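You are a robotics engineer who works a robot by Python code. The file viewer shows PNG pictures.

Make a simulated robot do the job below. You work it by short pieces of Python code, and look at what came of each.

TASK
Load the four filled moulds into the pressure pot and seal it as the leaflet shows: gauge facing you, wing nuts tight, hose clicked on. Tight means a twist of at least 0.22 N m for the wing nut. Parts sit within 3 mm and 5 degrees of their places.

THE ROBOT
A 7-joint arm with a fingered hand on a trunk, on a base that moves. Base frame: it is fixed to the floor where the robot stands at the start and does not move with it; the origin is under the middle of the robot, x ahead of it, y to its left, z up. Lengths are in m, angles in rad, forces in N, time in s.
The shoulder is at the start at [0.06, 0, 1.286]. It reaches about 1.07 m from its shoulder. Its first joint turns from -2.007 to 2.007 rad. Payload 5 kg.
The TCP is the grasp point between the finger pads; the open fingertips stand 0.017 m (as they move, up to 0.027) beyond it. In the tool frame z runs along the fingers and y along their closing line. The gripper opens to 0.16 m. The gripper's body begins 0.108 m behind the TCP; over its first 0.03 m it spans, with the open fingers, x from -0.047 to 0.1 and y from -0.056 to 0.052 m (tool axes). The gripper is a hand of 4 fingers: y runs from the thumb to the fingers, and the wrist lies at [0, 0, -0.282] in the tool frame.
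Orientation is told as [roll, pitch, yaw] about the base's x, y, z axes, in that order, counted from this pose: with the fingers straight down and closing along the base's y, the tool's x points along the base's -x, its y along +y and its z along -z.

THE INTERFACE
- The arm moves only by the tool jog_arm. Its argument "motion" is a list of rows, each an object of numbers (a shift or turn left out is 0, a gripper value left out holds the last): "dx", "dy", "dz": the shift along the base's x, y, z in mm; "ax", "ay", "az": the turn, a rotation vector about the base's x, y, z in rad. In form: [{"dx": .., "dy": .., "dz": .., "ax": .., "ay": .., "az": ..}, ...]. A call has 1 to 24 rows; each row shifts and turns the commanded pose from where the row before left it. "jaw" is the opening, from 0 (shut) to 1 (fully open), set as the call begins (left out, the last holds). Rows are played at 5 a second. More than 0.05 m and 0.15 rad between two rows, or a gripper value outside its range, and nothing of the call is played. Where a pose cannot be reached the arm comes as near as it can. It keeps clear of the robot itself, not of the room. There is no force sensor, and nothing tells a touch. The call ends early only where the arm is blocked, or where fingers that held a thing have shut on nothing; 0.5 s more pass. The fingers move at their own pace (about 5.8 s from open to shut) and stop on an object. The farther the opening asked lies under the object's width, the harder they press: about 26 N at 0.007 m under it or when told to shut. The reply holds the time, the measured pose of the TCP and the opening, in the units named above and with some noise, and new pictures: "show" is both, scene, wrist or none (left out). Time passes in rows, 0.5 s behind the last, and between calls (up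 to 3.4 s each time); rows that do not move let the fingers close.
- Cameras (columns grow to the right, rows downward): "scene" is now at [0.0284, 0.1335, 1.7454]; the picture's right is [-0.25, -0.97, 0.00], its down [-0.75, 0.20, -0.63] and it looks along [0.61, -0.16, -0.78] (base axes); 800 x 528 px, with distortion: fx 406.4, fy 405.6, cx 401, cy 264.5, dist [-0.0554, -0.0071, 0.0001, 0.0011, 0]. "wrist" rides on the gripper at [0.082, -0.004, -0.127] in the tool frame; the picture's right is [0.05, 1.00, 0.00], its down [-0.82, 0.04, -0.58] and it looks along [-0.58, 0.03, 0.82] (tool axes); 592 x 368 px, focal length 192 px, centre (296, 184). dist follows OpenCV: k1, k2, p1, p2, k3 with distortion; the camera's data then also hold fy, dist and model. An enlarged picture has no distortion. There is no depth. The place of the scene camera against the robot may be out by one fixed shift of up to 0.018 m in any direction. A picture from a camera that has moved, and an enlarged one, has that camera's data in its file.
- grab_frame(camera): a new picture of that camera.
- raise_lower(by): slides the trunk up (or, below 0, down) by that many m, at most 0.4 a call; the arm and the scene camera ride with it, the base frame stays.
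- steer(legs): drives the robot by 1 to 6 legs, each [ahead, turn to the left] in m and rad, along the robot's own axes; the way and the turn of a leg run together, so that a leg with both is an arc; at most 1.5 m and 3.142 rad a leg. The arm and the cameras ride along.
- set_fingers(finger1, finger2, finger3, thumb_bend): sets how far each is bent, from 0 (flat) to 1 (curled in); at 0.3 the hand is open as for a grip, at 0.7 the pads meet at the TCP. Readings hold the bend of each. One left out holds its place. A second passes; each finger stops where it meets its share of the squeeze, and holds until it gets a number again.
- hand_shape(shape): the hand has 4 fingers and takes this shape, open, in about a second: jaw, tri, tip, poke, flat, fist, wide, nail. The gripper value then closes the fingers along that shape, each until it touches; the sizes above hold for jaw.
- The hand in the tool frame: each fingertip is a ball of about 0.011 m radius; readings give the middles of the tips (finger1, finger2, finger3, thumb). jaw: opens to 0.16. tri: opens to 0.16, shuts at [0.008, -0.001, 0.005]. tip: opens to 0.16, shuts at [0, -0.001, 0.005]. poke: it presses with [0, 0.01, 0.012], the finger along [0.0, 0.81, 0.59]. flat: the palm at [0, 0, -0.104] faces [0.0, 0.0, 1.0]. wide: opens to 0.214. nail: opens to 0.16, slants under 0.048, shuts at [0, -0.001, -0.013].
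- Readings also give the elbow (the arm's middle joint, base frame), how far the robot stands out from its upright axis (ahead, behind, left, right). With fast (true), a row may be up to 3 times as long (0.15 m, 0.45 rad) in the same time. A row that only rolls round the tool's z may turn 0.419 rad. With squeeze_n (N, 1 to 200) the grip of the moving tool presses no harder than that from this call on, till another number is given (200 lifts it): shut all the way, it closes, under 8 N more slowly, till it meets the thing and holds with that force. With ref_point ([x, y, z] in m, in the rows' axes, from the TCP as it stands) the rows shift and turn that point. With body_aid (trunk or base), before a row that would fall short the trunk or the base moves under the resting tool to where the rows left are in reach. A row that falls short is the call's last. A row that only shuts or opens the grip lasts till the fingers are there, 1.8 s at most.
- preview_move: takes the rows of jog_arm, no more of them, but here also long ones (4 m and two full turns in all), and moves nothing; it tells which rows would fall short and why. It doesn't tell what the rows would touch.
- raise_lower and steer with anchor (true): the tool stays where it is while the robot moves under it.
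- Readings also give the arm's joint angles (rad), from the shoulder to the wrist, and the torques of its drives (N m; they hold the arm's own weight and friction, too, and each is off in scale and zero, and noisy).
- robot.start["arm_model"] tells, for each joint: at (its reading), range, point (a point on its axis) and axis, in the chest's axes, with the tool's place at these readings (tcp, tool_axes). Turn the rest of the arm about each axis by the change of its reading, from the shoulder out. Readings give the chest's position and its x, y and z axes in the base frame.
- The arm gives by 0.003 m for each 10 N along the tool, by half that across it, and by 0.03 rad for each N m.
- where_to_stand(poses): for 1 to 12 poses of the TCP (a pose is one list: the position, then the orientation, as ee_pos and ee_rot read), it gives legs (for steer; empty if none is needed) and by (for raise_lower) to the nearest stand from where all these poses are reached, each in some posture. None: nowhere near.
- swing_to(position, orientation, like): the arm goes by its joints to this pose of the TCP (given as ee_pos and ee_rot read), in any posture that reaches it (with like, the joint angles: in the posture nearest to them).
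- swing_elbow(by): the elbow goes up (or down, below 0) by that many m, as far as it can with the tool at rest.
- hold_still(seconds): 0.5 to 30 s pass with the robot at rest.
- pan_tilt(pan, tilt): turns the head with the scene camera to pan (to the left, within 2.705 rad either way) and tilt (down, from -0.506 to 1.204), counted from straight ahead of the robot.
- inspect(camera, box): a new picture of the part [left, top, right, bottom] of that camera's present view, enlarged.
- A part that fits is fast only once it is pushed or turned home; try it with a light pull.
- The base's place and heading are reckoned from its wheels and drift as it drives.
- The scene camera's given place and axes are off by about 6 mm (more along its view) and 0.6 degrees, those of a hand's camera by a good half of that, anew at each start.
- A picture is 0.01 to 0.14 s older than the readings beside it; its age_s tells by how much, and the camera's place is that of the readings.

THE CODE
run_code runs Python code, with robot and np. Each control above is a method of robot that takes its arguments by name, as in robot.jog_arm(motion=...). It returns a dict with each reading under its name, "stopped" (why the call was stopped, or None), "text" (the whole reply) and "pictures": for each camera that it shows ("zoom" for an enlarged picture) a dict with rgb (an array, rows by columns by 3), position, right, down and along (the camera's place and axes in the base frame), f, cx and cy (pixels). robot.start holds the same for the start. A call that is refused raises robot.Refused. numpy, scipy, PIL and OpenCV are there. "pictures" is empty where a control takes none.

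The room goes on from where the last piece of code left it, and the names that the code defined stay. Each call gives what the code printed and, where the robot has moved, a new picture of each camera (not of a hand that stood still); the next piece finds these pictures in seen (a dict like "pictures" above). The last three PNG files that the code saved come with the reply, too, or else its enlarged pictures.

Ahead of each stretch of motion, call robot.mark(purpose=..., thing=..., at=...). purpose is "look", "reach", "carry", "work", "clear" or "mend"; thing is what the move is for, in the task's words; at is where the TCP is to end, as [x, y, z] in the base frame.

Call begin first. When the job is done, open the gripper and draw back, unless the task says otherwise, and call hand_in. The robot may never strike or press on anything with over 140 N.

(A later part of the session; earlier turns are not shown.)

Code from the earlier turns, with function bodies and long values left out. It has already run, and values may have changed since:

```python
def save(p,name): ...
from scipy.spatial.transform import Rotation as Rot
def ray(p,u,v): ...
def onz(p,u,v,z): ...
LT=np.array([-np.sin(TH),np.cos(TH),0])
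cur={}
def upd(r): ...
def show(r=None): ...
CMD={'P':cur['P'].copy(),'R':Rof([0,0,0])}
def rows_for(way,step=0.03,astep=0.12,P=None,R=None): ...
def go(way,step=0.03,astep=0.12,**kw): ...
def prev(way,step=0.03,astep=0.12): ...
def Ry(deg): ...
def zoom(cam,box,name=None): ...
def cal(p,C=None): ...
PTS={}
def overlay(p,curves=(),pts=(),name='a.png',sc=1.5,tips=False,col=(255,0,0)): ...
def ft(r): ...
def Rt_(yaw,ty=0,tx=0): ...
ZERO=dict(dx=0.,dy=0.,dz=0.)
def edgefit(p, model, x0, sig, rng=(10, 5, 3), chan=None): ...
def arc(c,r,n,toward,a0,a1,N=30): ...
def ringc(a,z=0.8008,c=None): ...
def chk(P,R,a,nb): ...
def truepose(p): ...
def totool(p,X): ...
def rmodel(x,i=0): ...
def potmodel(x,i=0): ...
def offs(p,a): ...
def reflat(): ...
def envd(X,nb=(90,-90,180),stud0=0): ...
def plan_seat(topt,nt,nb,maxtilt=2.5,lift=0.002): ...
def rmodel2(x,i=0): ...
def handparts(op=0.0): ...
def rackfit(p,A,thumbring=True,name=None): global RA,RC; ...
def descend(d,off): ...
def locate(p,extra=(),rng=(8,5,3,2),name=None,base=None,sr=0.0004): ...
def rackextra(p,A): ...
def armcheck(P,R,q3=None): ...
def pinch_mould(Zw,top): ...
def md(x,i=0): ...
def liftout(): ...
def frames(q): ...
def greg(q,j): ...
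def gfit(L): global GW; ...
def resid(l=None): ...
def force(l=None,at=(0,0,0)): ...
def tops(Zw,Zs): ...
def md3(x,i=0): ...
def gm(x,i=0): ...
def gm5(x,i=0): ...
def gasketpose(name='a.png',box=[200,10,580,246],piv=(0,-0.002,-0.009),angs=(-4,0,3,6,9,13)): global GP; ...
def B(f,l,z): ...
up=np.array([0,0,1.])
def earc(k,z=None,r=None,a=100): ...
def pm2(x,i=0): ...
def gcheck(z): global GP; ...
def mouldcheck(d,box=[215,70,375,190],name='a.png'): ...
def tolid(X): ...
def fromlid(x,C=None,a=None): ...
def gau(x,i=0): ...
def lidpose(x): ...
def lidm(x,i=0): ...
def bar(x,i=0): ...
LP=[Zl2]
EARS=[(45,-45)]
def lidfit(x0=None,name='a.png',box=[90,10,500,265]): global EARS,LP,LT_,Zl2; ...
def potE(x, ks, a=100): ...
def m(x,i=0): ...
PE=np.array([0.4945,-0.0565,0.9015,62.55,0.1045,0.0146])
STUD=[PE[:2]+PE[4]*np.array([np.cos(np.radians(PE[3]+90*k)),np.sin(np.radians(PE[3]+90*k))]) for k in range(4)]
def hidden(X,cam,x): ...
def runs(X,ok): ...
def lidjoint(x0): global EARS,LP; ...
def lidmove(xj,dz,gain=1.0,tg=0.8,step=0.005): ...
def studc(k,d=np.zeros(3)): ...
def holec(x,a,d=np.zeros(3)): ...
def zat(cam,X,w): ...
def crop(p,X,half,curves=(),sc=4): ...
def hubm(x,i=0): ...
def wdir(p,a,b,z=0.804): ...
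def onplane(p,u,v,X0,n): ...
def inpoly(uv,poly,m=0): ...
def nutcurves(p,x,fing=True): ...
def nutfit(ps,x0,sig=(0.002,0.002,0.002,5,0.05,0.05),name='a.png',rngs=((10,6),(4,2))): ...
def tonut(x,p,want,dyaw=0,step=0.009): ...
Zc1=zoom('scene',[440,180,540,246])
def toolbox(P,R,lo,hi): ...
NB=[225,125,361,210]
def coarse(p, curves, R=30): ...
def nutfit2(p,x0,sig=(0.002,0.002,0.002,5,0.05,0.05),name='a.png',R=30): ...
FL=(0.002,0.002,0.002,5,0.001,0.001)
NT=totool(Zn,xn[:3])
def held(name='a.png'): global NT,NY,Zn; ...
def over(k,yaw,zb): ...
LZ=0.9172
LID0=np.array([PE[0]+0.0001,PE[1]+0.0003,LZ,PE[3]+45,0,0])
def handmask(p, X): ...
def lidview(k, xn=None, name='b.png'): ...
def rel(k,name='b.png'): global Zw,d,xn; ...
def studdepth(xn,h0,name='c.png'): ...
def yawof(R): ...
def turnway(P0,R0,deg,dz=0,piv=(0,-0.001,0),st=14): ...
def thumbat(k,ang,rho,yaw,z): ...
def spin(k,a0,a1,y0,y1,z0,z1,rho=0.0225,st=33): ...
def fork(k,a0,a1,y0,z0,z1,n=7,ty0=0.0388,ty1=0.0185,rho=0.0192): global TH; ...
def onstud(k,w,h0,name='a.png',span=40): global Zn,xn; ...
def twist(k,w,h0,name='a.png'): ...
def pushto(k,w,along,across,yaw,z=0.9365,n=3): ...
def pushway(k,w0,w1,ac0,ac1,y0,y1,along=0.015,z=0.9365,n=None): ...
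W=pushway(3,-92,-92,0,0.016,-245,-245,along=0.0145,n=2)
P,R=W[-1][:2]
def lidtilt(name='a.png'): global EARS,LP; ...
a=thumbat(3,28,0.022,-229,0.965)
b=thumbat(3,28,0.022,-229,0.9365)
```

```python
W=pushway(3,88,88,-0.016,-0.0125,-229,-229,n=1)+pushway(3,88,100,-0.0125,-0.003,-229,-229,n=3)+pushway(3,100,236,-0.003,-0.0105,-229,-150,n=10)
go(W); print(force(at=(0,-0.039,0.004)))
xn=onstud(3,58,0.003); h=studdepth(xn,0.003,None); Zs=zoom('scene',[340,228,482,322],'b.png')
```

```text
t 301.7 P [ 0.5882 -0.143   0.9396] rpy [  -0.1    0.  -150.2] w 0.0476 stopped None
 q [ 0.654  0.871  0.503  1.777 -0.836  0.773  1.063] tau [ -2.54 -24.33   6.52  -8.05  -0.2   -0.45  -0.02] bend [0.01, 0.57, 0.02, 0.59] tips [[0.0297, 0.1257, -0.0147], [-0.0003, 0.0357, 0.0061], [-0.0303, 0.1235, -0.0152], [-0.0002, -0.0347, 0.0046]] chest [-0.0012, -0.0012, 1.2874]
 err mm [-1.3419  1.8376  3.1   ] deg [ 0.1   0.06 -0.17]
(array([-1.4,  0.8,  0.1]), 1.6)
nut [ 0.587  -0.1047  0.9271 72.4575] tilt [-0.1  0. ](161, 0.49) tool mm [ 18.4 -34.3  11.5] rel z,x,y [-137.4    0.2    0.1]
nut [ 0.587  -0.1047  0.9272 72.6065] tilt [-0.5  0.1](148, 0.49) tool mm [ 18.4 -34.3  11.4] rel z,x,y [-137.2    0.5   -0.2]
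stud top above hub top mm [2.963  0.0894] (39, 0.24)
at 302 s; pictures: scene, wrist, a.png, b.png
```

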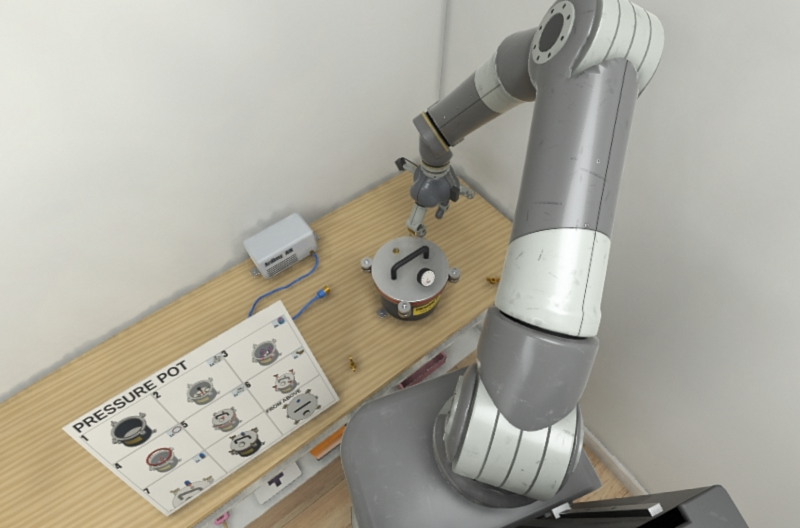

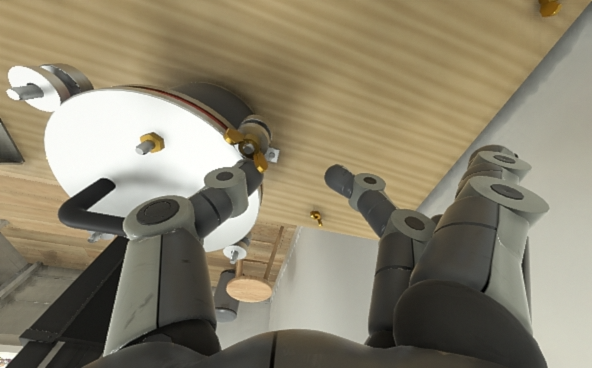

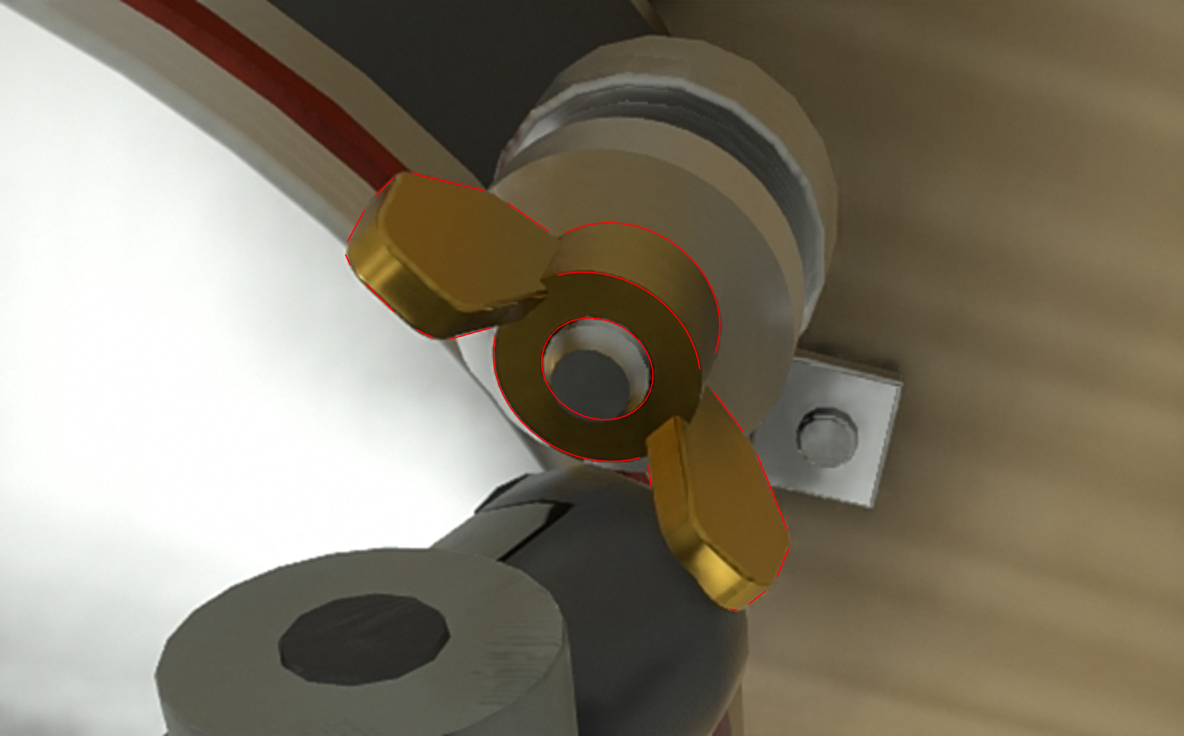

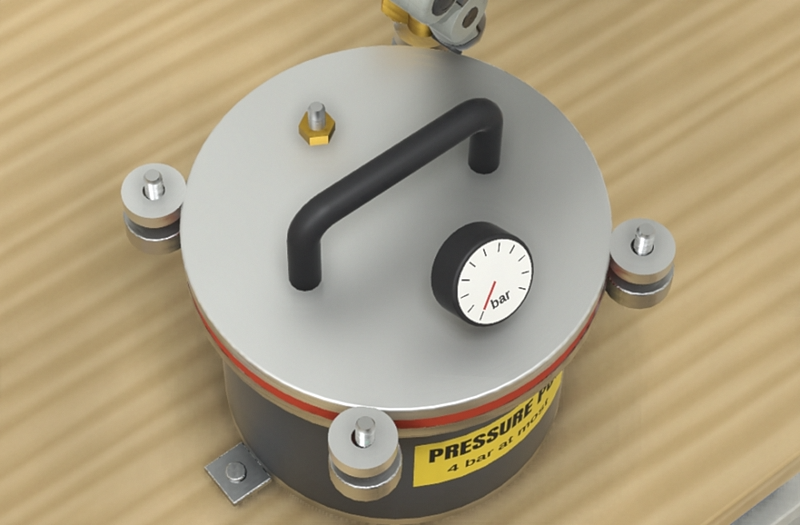

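```python
Zc2=zoom('scene',[385,135,485,201],'a.png'); save(Zc1,'b.png'); Zlf=zoom('scene',[250,285,440,410],'c.png'); print({k:v for k,v in PTS.items()})
```

```text
{'M1': array([0.4636, 0.1302, 0.8204]), 'M2': array([0.588 , 0.2731, 0.8204]), 'M3': array([ 0.5137, -0.3454,  0.8204]), 'M4': array([ 0.7832, -0.1392,  0.8204]), 'N1': array([0.3589, 0.1398, 0.7925]), 'N2': array([ 0.5218, -0.2567,  0.7924]), 'N3': array([ 0.4542, -0.2798,  0.7925]), 'N4': array([ 0.8429, -0.3006,  0.7925]), 'eA': array([ 0.5899, -0.2382,  0.7906]), 'eB': array([ 0.6362, -0.3788,  0.7906]), 'eC': array([ 0.7767, -0.3326,  0.7906]), 'eD': array([ 0.7304, -0.1921,  0.7906]), 'knob': array([ 0.7001, -0.0002,  0.8827]), 'nip': array([ 0.703 , -0.3399,  0.8051]), 'rF': array([ 0.7428, -0.0013,  0.7947]), 'rL': array([0.701 , 0.0442, 0.7948]), 'rN': array([0.6553, 0.0018, 0.7947]), 'rR': array([ 0.6975, -0.0435,  0.7948]), 'sBL': array([0.5428, 0.0364, 0.9305]), 'sBR': array([ 0.5875, -0.1044,  0.9306]), 'sFL': array([ 0.4008, -0.0086,  0.9304]), 'sFR': array([ 0.4463, -0.1491,  0.9304]), 'tabL': array([0.4642, 0.0322, 0.7965]), 'tabR': array([ 0.5214, -0.145 ,  0.79  ])}
at 302 s; pictures: a.png, b.png, c.png
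```

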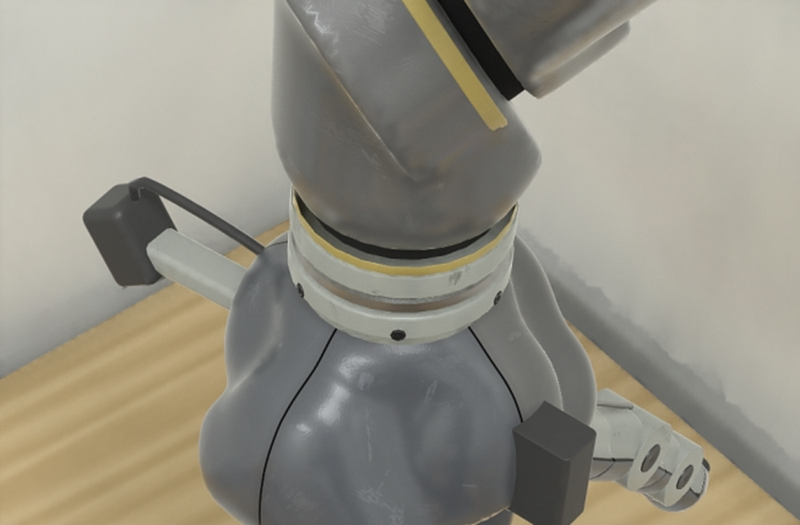

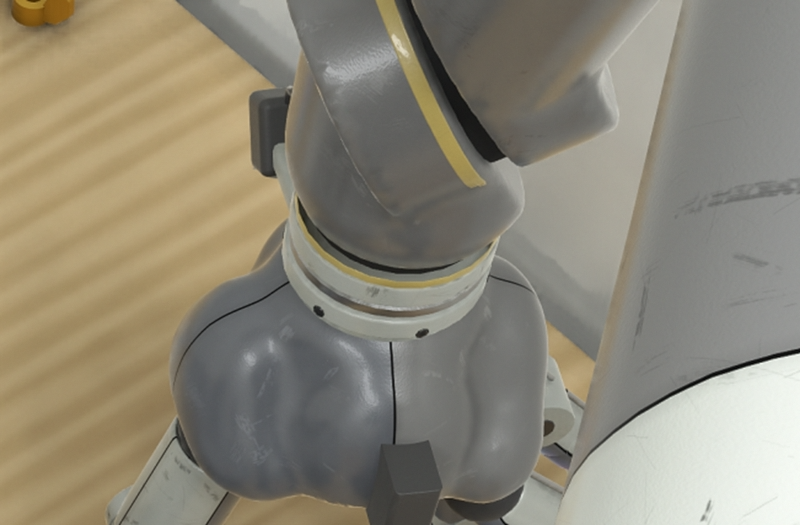

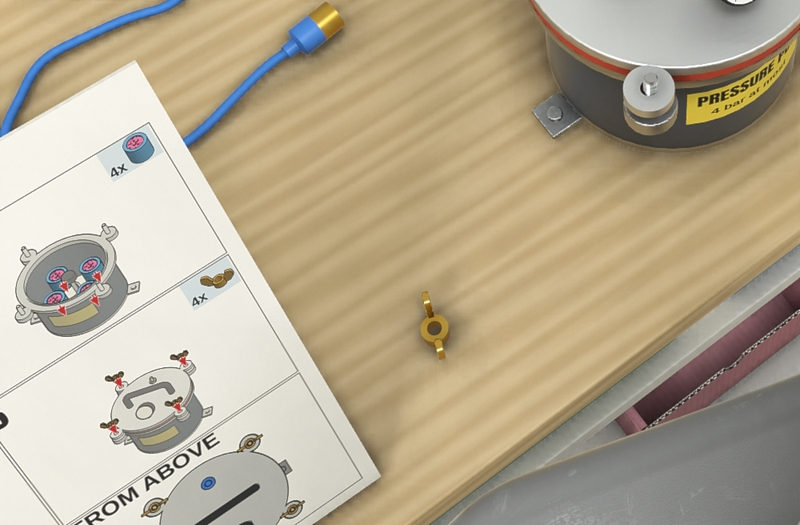

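```python
def tritool(*obs):
    A=np.zeros((3,3));b=np.zeros(3);Rr=[]
    for p,u,v in obs:
        o,d=ray(cal(p),u,v); o=p['R'].T@(o-p['P']); d=p['R'].T@d; M=np.eye(3)-np.outer(d,d);A+=M;b+=M@o;Rr.append((o,M))
    X=np.linalg.solve(A,b); return X,[round(float(np.linalg.norm(M@(X-o))),4) for o,M in Rr]
print(tritool((Zc2,571,462),(Zc1,395,494)),tritool((Zc2,597,432),(Zc1,442,488)))
LB=onz(cal(Zlf),381,477,0.787); print(LB,LB[:2]@np.array(LT)[:2])
for z in (1.04,1.059,1.08): X=onz(cal(Zlf),135,61,z); print(X,X[:2]@np.array(LT)[:2])
```

```text
(array([-0.0668, -0.0077, -0.1583]), [0.0003, 0.0003]) (array([-0.0649,  0.0071, -0.1563]), [0.0002, 0.0002])
[0.289  0.1904 0.787 ] 0.10808626887475518
[0.4384 0.2332 1.04  ] 0.11028606840099785
[0.4268 0.2304 1.059 ] 0.11062480032868903
[0.414  0.2274 1.08  ] 0.1109991882487688
at 302 s; pictures: none, as the robot has not moved
```

```python
robot.mark(purpose='reach',thing='wing nut',at=[0.3587,0.14,0.80])
P,R=pushway(3,236,236,-0.015,-0.015,-150,-150,along=0.0145,z=0.941,n=1)[0][:2]
R1=Rt_(89.2,-7); N=np.array([0.3587,0.140,0.7915])
GRIP=np.array([-0.0007,-0.001,0.0025]); G1=N+[0,0,0.0055]-R1@GRIP; ax=-R1[:,2]
W=[(P,R),(P+[0,0,0.028],R,0.015),(np.array([0.58,-0.13,1.005]),Ry(-125),0.03,0.25),(np.array([0.52,-0.07,1.02]),Ry(-45),0.03,0.25),(np.array([0.44,0.01,1.02]),Ry(45),0.03,0.25),(np.array([0.38,0.08,1.0]),R1,0.03,0.25),(G1+ax*0.15,None,0.03),(G1+ax*0.05,None,0.03),(G1+ax*0.018,None,0.016)]
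prev(W); armcheck(G1,R1); print(len(rows_for(W)[0]))
```

```text
every row is in reach
fingertips at the last pose, as now bent (base frame): [[0.232, 0.108, 0.83], [0.322, 0.139, 0.813], [0.234, 0.167, 0.837], [0.393, 0.137, 0.815]]
ik [ 0.22  1.09  0.5   2.34  1.06 -0.46  2.39] 0.0 elbow [ 0.4155 -0.0614  1.4327] lat -0.168 wrist lat 0.008 fwd 0.372
31
at 302 s; pictures: scene, wrist
```

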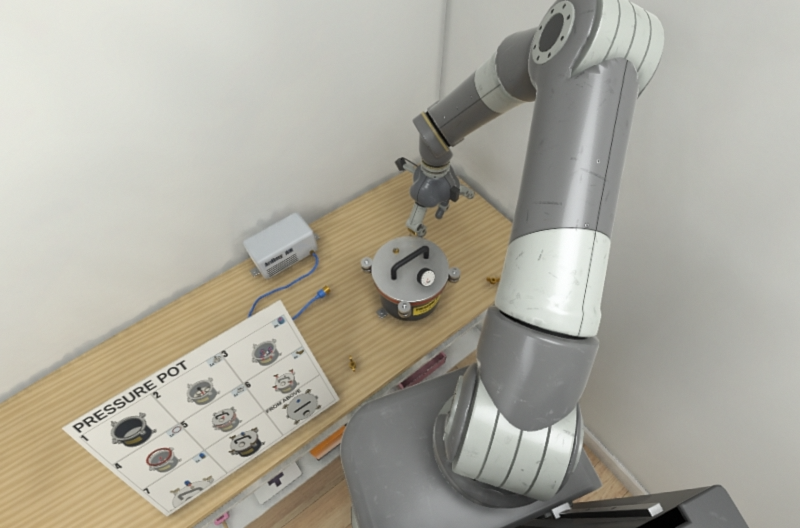

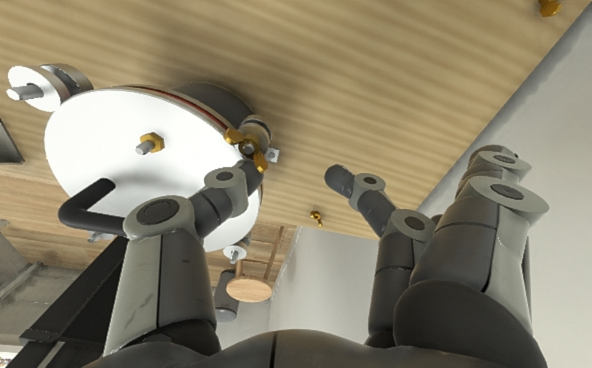

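```python
def go(way,step=0.03,astep=0.12,fast=False,**kw):
    rows,P,R=rows_for(way,step,astep)
    for i in range(0,len(rows),24):
        k=dict(kw if i==0 else {})
        if fast and max(np.linalg.norm([r['ax'],r['ay'],r['az']]) for r in rows[i:i+24])>0.149: k['fast']=True
        r=robot.jog_arm(motion=rows[i:i+24],**k); upd(r)
        if r['stopped']:
            print('STOPPED',r['text']); CMD['P']=cur['P'].copy(); CMD['R']=cur['R'].copy(); raise RuntimeError('stopped')
    CMD['P'],CMD['R']=P,R
    show(); print(' err mm',(cur['P']-P)*1000,'deg',np.degrees(Rot.from_matrix(cur['R']@R.T).as_rotvec()).round(2)); return r
go(W[:7],fast=True,jaw=0.052/0.16)
print(force(),cur['elbow']); zoom('scene',[250,200,480,400],'a.png')
```

```text
t 307.7 P [0.3567 0.1221 0.9492] rpy [ 0.1 -7.  89.1] w 0.0528 stopped None
 q [ 0.717  0.887  1.049  2.519 -1.676  0.717 -1.737] tau [ -2.74 -14.12   9.14  -0.97   0.02  -0.37  -0.17] bend [0.01, 0.57, 0.02, 0.57] tips [[0.0297, 0.1257, -0.0147], [0.0001, 0.0367, 0.0068], [-0.0303, 0.1235, -0.0152], [-0.0004, -0.0388, 0.0043]] chest [-0.0011, -0.0014, 1.2874]
 err mm [-0.7309  1.364   0.922 ] deg [ 0.05  0.11 -0.09]
(array([ 0.3, -0.1, -1.3]), 1.6) [0.3175, -0.1804, 1.5171]
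at 308 s; pictures: scene, wrist, a.png
```

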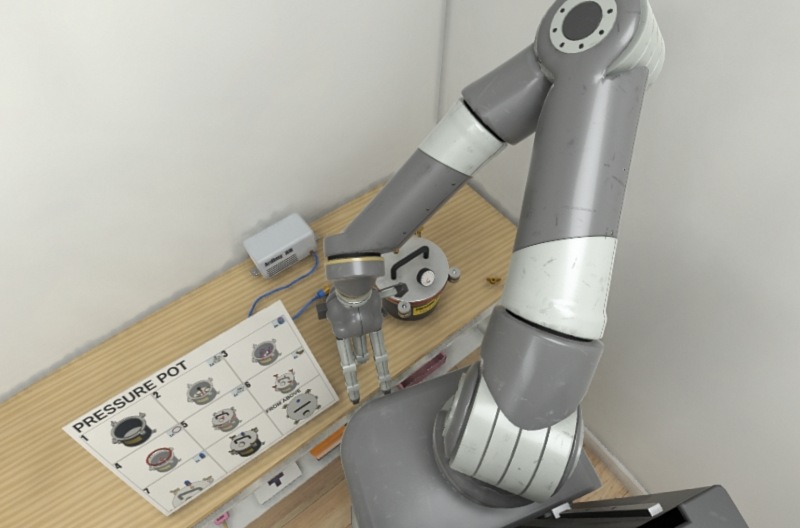

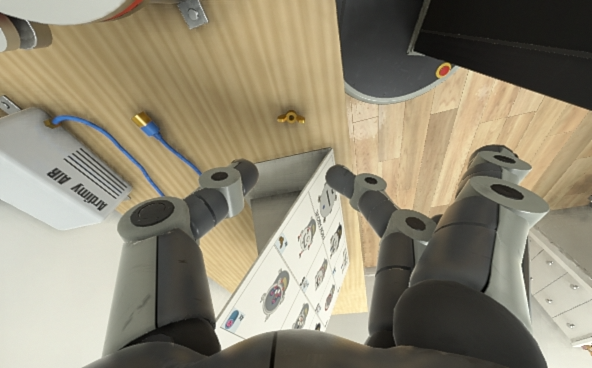

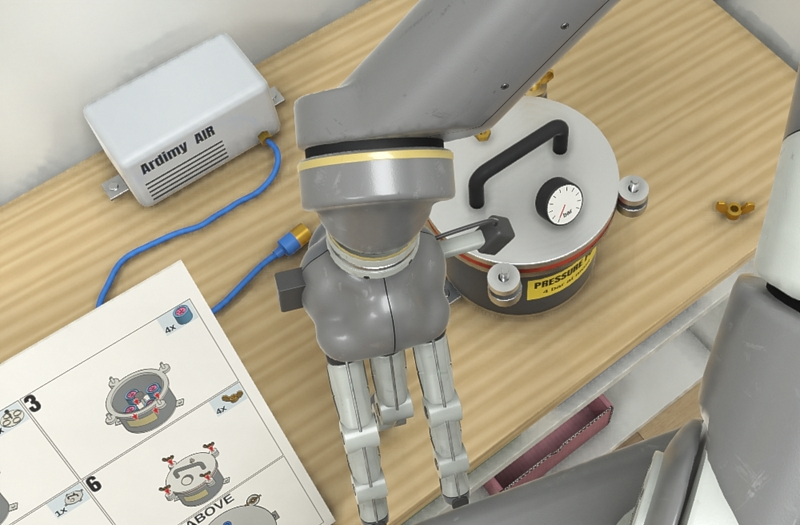

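```python
Zcw=zoom('wrist',[110,95,210,157]); Zhw=zoom('wrist',[20,90,230,220]); Zcs=zoom('scene',[285,268,365,321])
go(W[7:]); print(force())
Zn=zoom('wrist',NB); xn=nutfit2(Zn,[*N,-0.8,0,0],FL)
```

```text
t 309.4 P [0.3551 0.1357 0.8201] rpy [ 0.1 -6.9 89.1] w 0.0528 stopped None
 q [ 0.51   1.225  0.752  2.374 -2.21   0.757 -1.4  ] tau [ -2.15 -17.71   9.62   2.49  -0.09  -0.24  -0.06] bend [0.01, 0.57, 0.02, 0.57] tips [[0.0297, 0.1257, -0.0147], [0.0001, 0.0367, 0.0068], [-0.0303, 0.1235, -0.0152], [-0.0004, -0.0388, 0.0043]] chest [-0.001, -0.0011, 1.2877]
 err mm [-2.5555 -1.1212  2.8381] deg [-0.07  0.11 -0.09]
(array([-0.6,  0.5, -2.2]), 1.7)
nut [ 0.358   0.1406  0.7908 -1.2858] tilt [ 0. -0.](177, 0.26) tool mm [-0.6 -3.7 27.1] rel z,x,y [-90.4  -0.1   6.9]
at 309 s; pictures: scene, wrist, a.png
```

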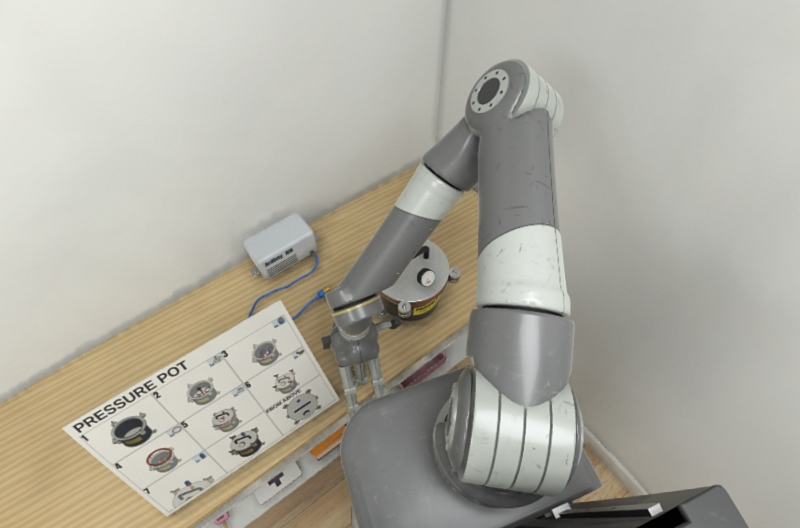

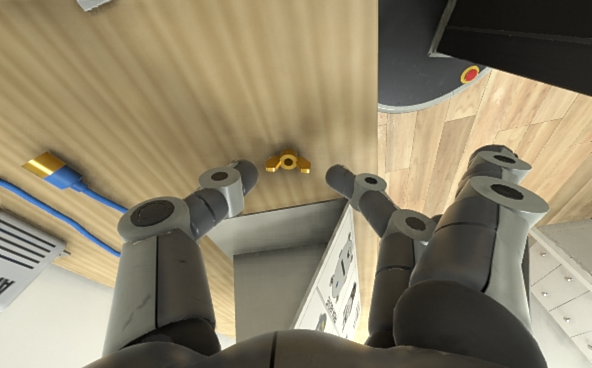

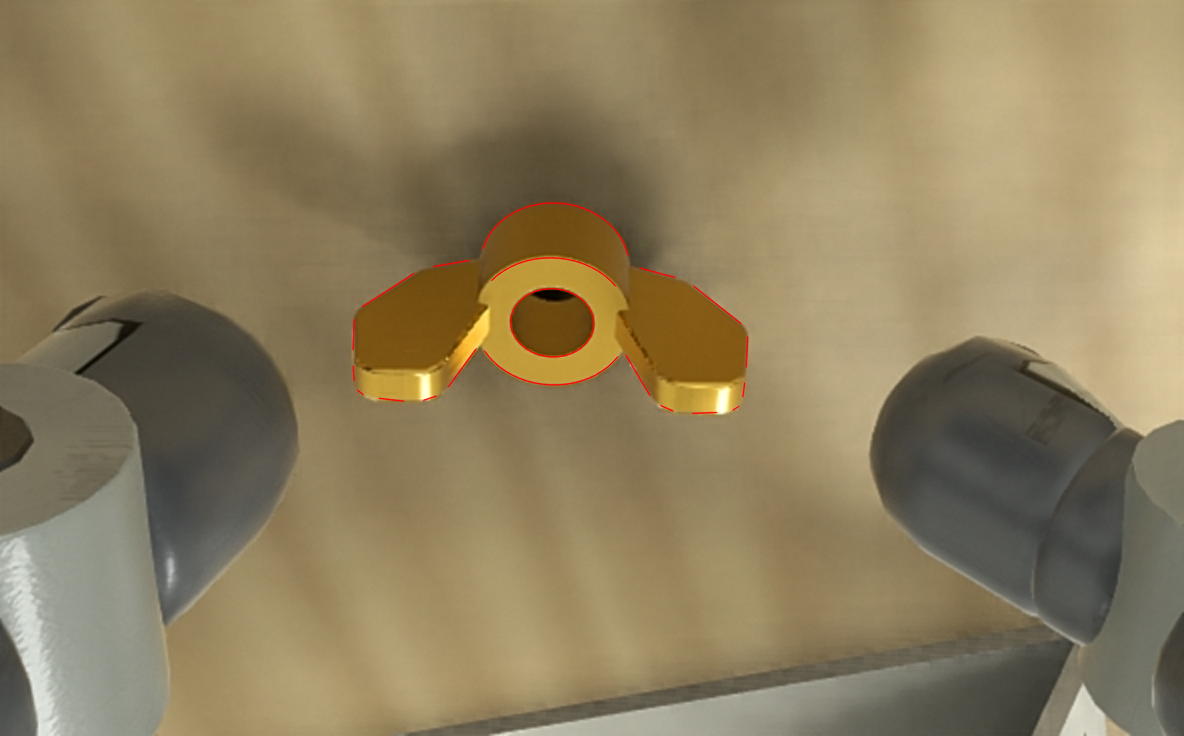

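```python
Zcw2=zoom('wrist',[10,135,110,197])
def griperr(x,p): return totool(p,x[:3]+np.array([0,0,0.0055]))-GRIP
def gripnut(w):
    global Zn,xn,NT,NQ
    P_,R_=truepose(Zn); d=R_@griperr(xn,Zn)
    go([(CMD['P']+d,None,0.007)],jaw=0.048/0.16,squeeze_n=6)
    Zn=zoom('wrist',NB); xn=nutfit2(Zn,xn,FL,'b.png'); e=griperr(xn,Zn); print('grip err',e*1000,force())
    return e
def pinch():
    global Zn,xn,NT,NQ
    ft(robot.jog_arm(motion=[ZERO],jaw=0.031/0.16))
    Zn=zoom('wrist',NB); xn=nutfit2(Zn,xn); P_,R_=truepose(Zn); NT=totool(Zn,xn[:3]); NQ=R_.T@lidpose(xn)[1]
def posex(c,Q):
    n=Q[:,2]; ax=np.cross(up,n); s=np.linalg.norm(ax); rv=ax/s*np.arcsin(s) if s>1e-9 else np.zeros(3)
    Y=Rot.from_rotvec(rv).as_matrix().T@Q; return np.array([*c,np.degrees(np.arctan2(Y[1,0],Y[0,0])),rv[0],rv[1]])
def held(name='a.png'):
    global Zn,NT,NQ
    Zn=zoom('wrist',NB); P_,R_=truepose(Zn)
    x=nutfit2(Zn,posex(P_+R_@NT,R_@NQ),(0.002,0.002,0.002,8,0.1,0.1),name=name,R=20); NT=totool(Zn,x[:3]); NQ=R_.T@lidpose(x)[1]; return x
e=gripnut(-1.3)
if abs(e[0])<0.0012 and abs(e[1])<0.002 and abs(e[2])<0.0018: pinch()
```

```text
t 310.3 P [0.3591 0.139  0.8018] rpy [ 0.1 -6.9 89.1] w 0.0465 stopped None
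 q [ 0.487  1.267  0.728  2.334 -2.239  0.756 -1.388] tau [ -2.99 -17.35   9.25   3.    -0.11  -0.23  -0.06] bend [0.01, 0.58, 0.01, 0.58] tips [[0.0298, 0.1243, -0.0139], [-0.0002, 0.0342, 0.0054], [-0.0298, 0.1253, -0.0152], [0.0, -0.036, 0.0033]] chest [-0.0008, -0.0011, 1.2877]
 err mm [-1.2239 -0.6263  3.4862] deg [-0.07  0.11 -0.09]
nut [ 0.3577  0.1409  0.7906 -1.37  ] tilt [ 0. -0.](173, 0.26) tool mm [0.5 0.9 9.6] rel z,x,y [-90.5  -0.1   6.9]
grip err [0.5449 1.9248 1.6569] (array([-0.2, -0. ,  0.3]), 1.3)
311.4 tip 0.0362 [0.1, 0.61, 0.08, 0.61] [[0.0298, 0.1151, -0.0067], [0.0003, 0.0282, 0.0055], [-0.03, 0.1168, -0.009], [-0.0004, -0.0306, 0.0037]] None
nut [ 0.3581  0.1405  0.7913 -1.3331] tilt [ 0.7 -0.3](153, 0.26) tool mm [0.8 0.3 9. ] rel z,x,y [-90.4  -0.3   6.2]
at 311 s; pictures: scene, wrist, b.png, a.png
```

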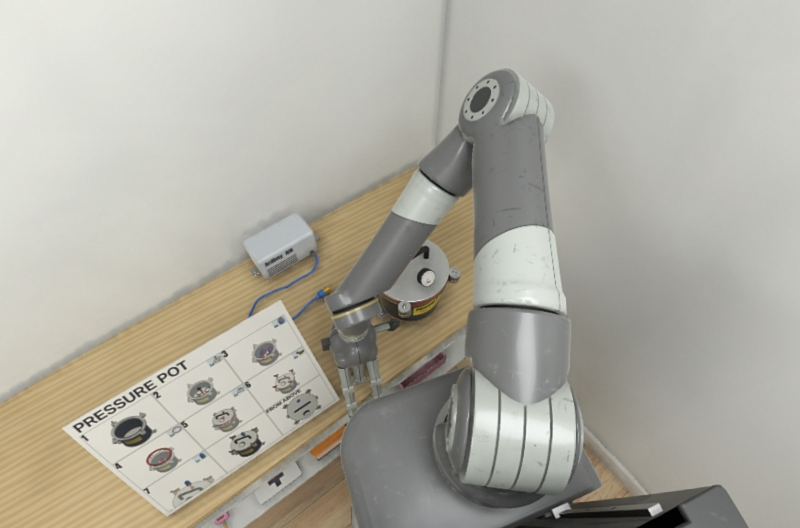

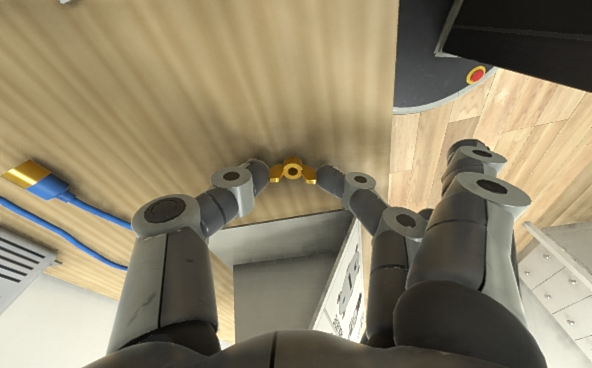

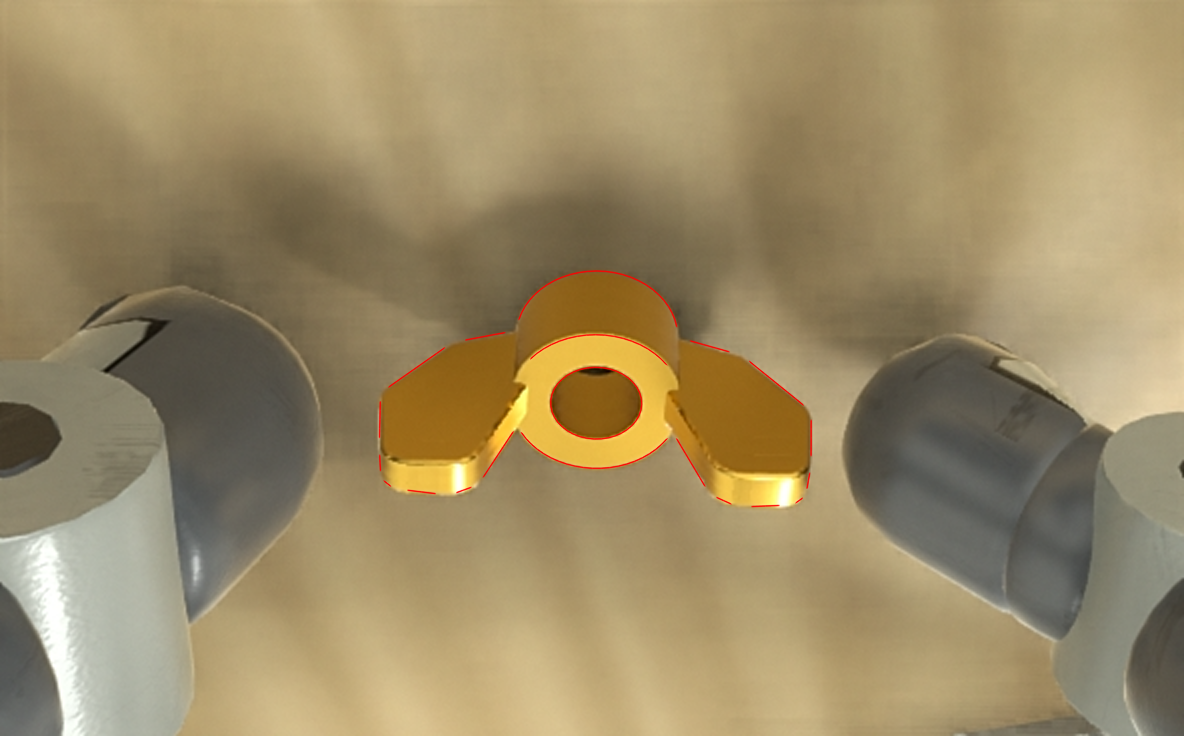

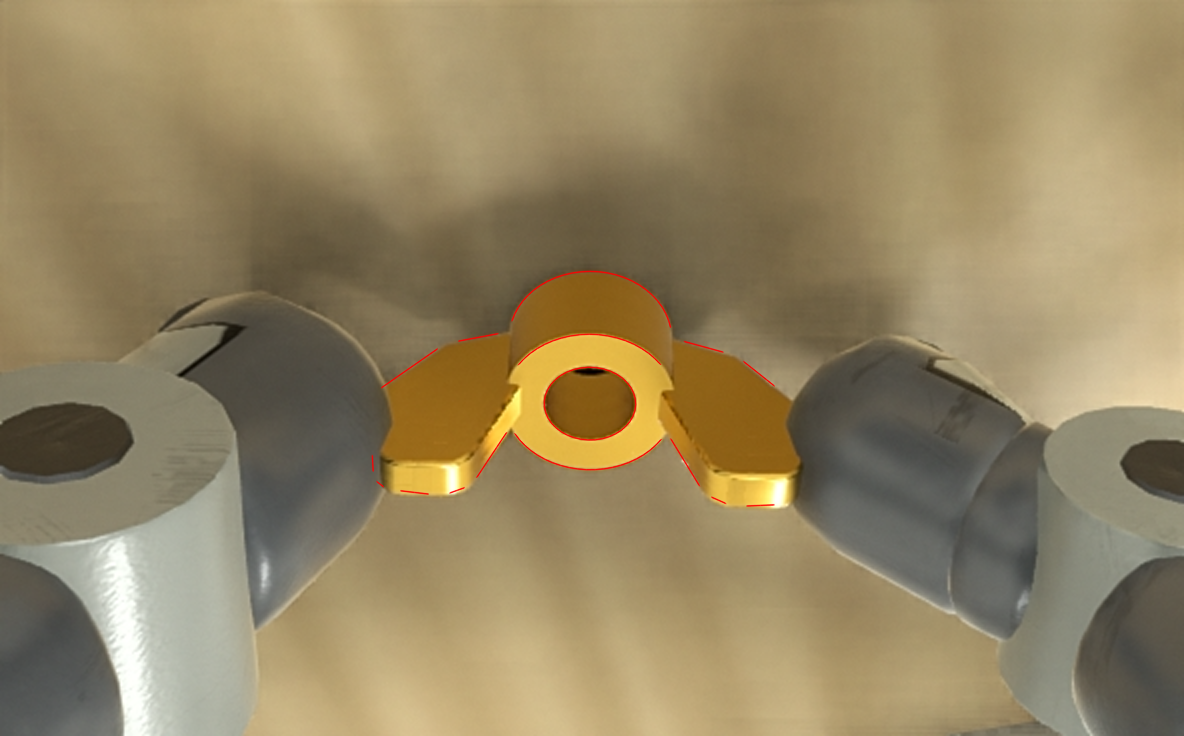

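```python
robot.mark(purpose='carry',thing='wing nut',at=[float(STUD[1][0]),float(STUD[1][1]),0.94])
ax=-CMD['R'][:,2]
go([(CMD['P']+ax*0.016,None,0.008)]); xn=held()
def upright(yaw):
    n=Ry(yaw)@NQ[:,2]; a=np.cross(n,up); return Rot.from_rotvec(a/np.linalg.norm(a)*np.arccos(n[2])).as_matrix()@Ry(yaw)
def overR(k,R,zb): return np.array([*STUD[k],zb+0.0104])-R@NT
if abs(NT[2]-0.009)<0.002 and cur['gripper_width']>0.034:
    R=upright(92); P=overR(1,R,0.9345)
    go([(CMD['P']+ax*0.10,None,0.035),(np.array([0.365,0.085,0.965]),R,0.03),(P+[-0.005,0.02,0.016],None,0.03),(P,None,0.01)])
    e=rel(1); Zs=zat('scene',[*STUD[1],0.93],80); save(Zs,'c.png')
```

```text
t 312.3 P [0.3613 0.1362 0.8157] rpy [ 0.1 -7.  89.1] w 0.0354 stopped None
 q [ 0.499  1.225  0.745  2.358 -2.199  0.744 -1.401] tau [ -3.29 -18.29   9.39   1.89   0.05  -0.42  -0.12] bend [0.23, 0.61, 0.2, 0.61] tips [[0.0299, 0.0986, 0.0028], [0.0003, 0.0282, 0.0055], [-0.0303, 0.1032, 0.0005], [-0.0004, -0.0306, 0.0037]] chest [-0.0008, -0.0011, 1.2877]
 err mm [ 1.0034 -1.4766  1.5055] deg [ 0.05  0.11 -0.09]
nut [ 0.358   0.1369  0.8058 -1.0104] tilt [ 1.  -0.6](149, 0.24) tool mm [0.6 0.4 9.4] rel z,x,y [-90.1  -0.7   5.9]
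t 315.2 P [ 0.4023 -0.0085  0.9559] rpy [ 0.8 -5.9 91.7] w 0.0356 stopped None
 q [ 1.052  0.853  1.021  2.414 -1.438  0.744 -2.396] tau [ -3.03 -14.7    8.17  -2.57   0.06  -0.2   -0.01] bend [0.27, 0.61, 0.26, 0.61] tips [[0.0304, 0.0947, 0.0047], [0.0003, 0.0282, 0.0055], [-0.0303, 0.0949, 0.0058], [-0.0004, -0.0306, 0.0037]] chest [-0.0009, -0.0011, 1.2878]
 err mm [-0.0386  0.1375  1.5802] deg [ 0.    0.06 -0.28]
nut [ 0.4    -0.0078  0.9466  1.1939] tilt [-0.4 -0.4](152, 0.24) tool mm [0.6 0.4 9.5] rel z,x,y [-90.6  -1.    6.2]
lidview [0.164  0.3637 0.2683] -0.24 (138, 0.34)
stud in tool [ 2.4505 -1.6124 25.2407] nut bottom [ 1.7212  0.2707 19.8265] stud-nut [ 0.7293 -1.8831  5.4142]
at 315 s; pictures: scene, wrist, a.png, b.png, c.png
```

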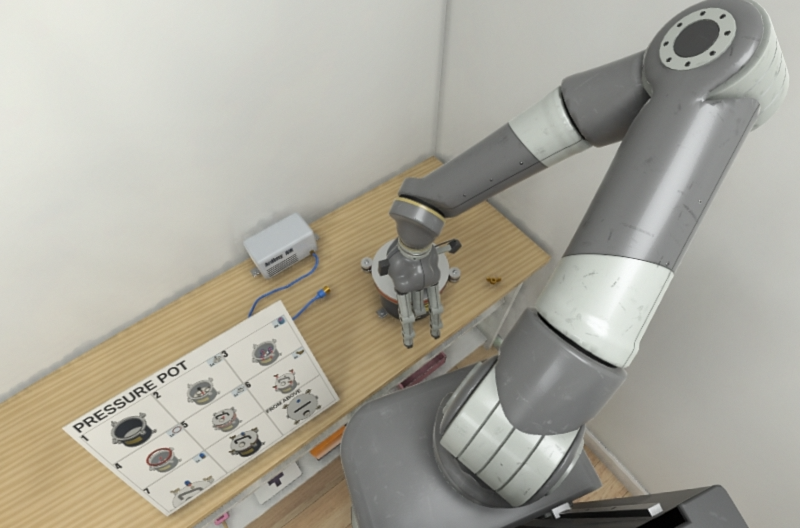

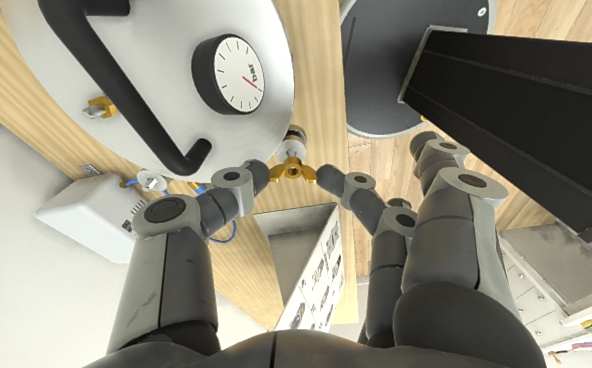

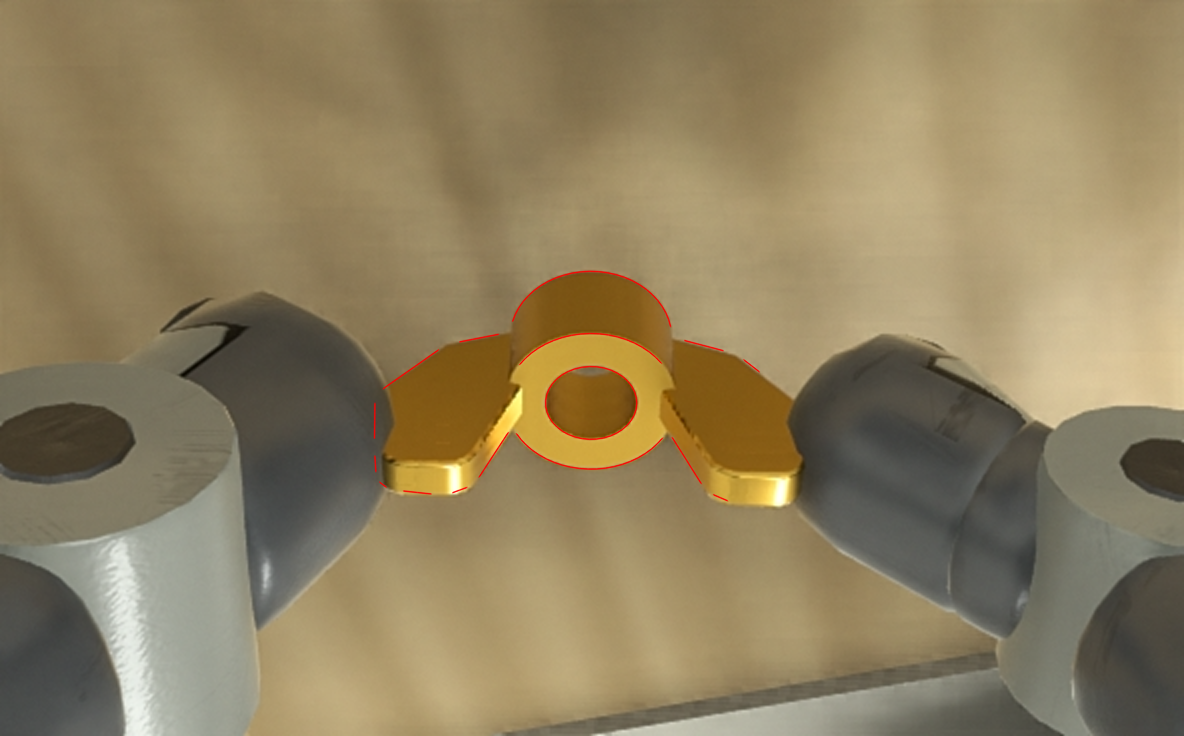

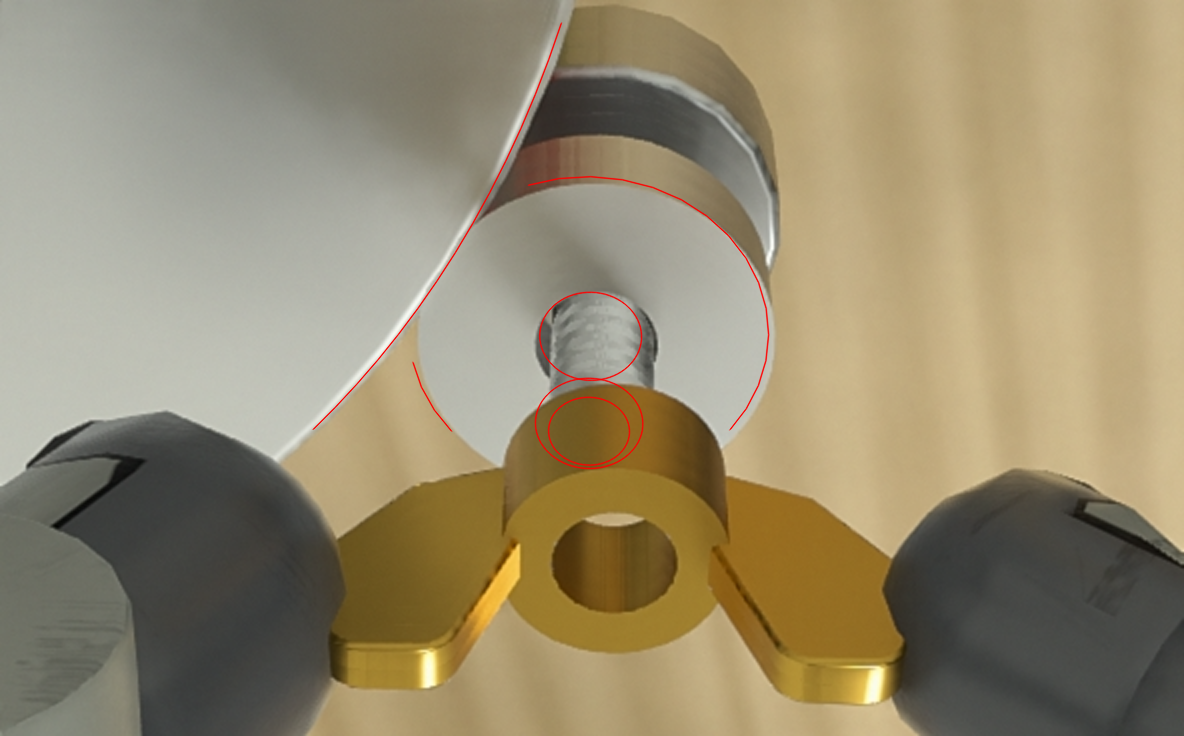

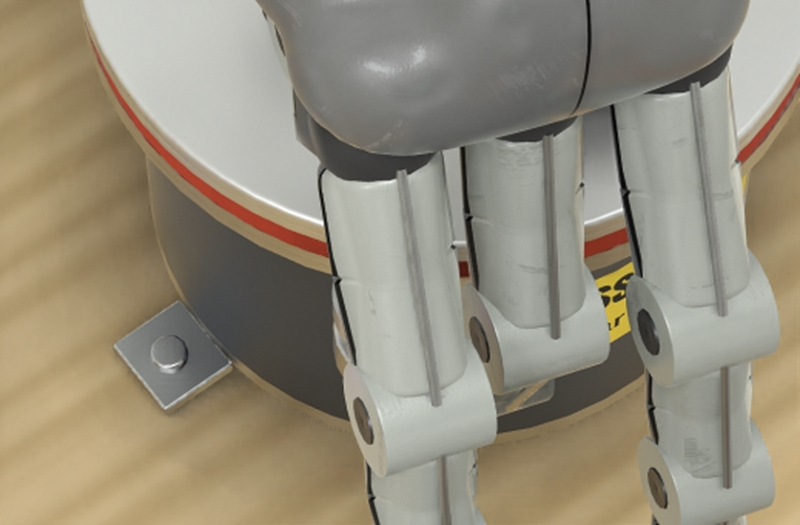

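```python
P1=CMD['P']+CMD['R'][:,1]*-0.0008+[0,0,-0.003]
go([(P1,None),(P1+[0,0,-0.006],None,0.002)]); print(force())
e=rel(1)
```

```text
t 316.3 P [ 0.4027 -0.0073  0.9457] rpy [ 0.7 -5.8 91.8] w 0.0356 stopped None
 q [ 1.025  0.873  0.988  2.405 -1.47   0.73  -2.367] tau [ -2.96 -15.67   9.15  -2.2    0.05  -0.29   0.  ] bend [0.27, 0.61, 0.26, 0.61] tips [[0.0304, 0.0947, 0.0047], [-0.0004, 0.029, 0.0062], [-0.0303, 0.0949, 0.0058], [-0.0004, -0.0306, 0.0037]] chest [-0.0008, -0.0012, 1.2878]
 err mm [-0.438   1.3091  0.3905] deg [-0.11  0.   -0.17]
(array([-0.2, -0.1, -1. ]), 2.4)
nut [ 0.4019 -0.0077  0.9358  1.1978] tilt [-1.  -0.3](155, 0.26) tool mm [0.6 0.5 9.6] rel z,x,y [-90.6  -0.9   6.8]
lidview [ 0.5447  0.3213 -0.2243] -0.33 (123, 0.48)
stud in tool [ 1.4985  0.0555 15.0049] nut bottom [ 1.8205  0.3536 19.9044] stud-nut [-0.322  -0.2981 -4.8995]
at 316 s; pictures: scene, wrist, b.png
```

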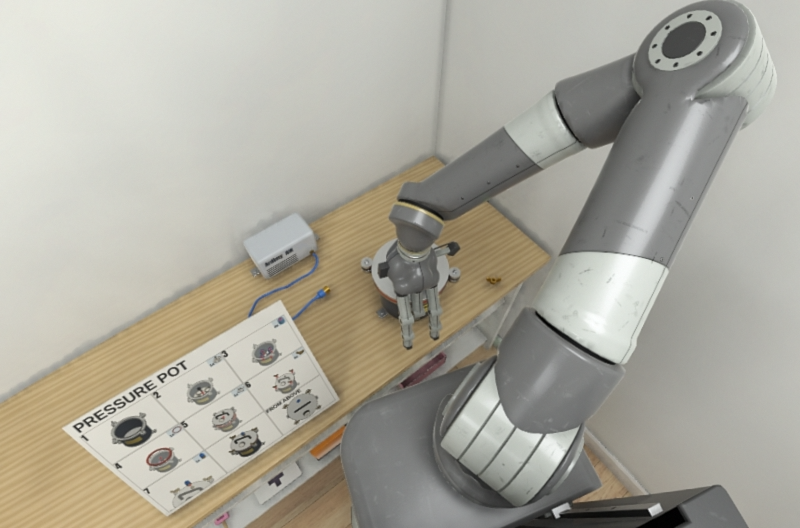

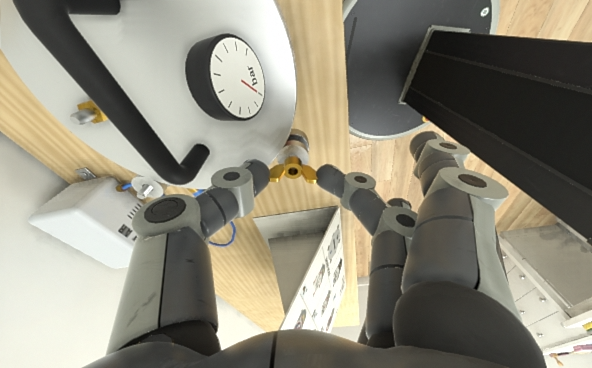

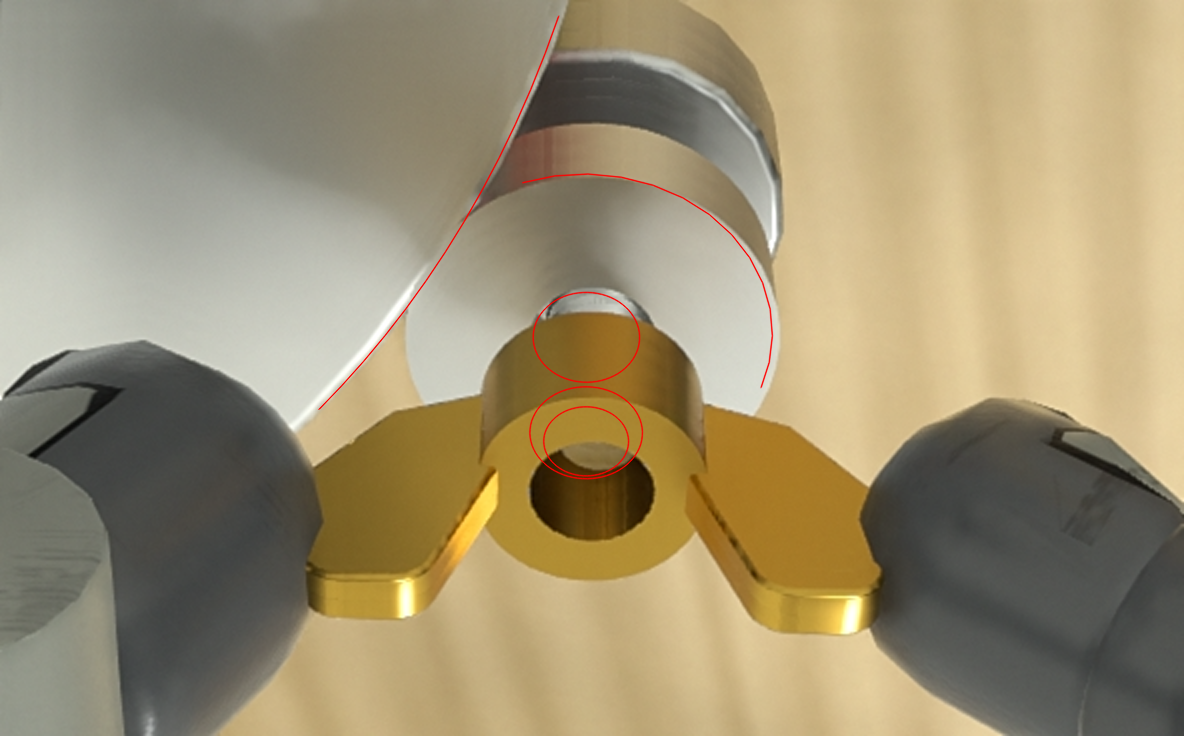

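```python
P1=CMD['P']+CMD['R'][:,1]*0.0003+[0,0,-0.0056]
robot.mark(purpose='work',thing='wing nut',at=[float(STUD[1][0]),float(STUD[1][1]),0.937])
go([(P1,None,0.002)]+turnway(P1,CMD['R'],-24,piv=(0.0007,0.0005,0.006),st=8)); print(force())
xn=held(); h=studdepth(xn,-0.002,'b.png')
```

```text
t 318.0 P [ 0.4023 -0.0093  0.9417] rpy [ 0.8 -5.8 67.9] w 0.0355 stopped None
 q [ 1.014  0.848  0.956  2.435 -1.534  0.661 -1.861] tau [ -3.   -15.43   8.02  -2.27   0.08   0.01  -0.09] bend [0.27, 0.61, 0.26, 0.61] tips [[0.0304, 0.0947, 0.0047], [-0.0004, 0.029, 0.0062], [-0.0303, 0.0949, 0.0058], [-0.0002, -0.0284, 0.004]] chest [0.0, 0.001, 1.2874]
 err mm [-0.5293 -0.438   1.9866] deg [-0.03  0.08 -0.06]
(array([ 0.4,  1. , -0.1]), 1.7)
nut [  0.4012  -0.0069   0.932  -21.44  ] tilt [ 0.4 -0.1](152, 0.25) tool mm [0.3 0.8 9.5] rel z,x,y [-89.4  -0.7   5.3]
nut [  0.4011  -0.007    0.9322 -21.4591] tilt [ 0.6 -0.1](152, 0.25) tool mm [0.5 0.8 9.3] rel z,x,y [-89.4  -0.7   5.1]
stud top above hub top mm [-1.9657  0.0119] (40, 0.14)
at 318 s; pictures: scene, wrist, a.png, b.png
```

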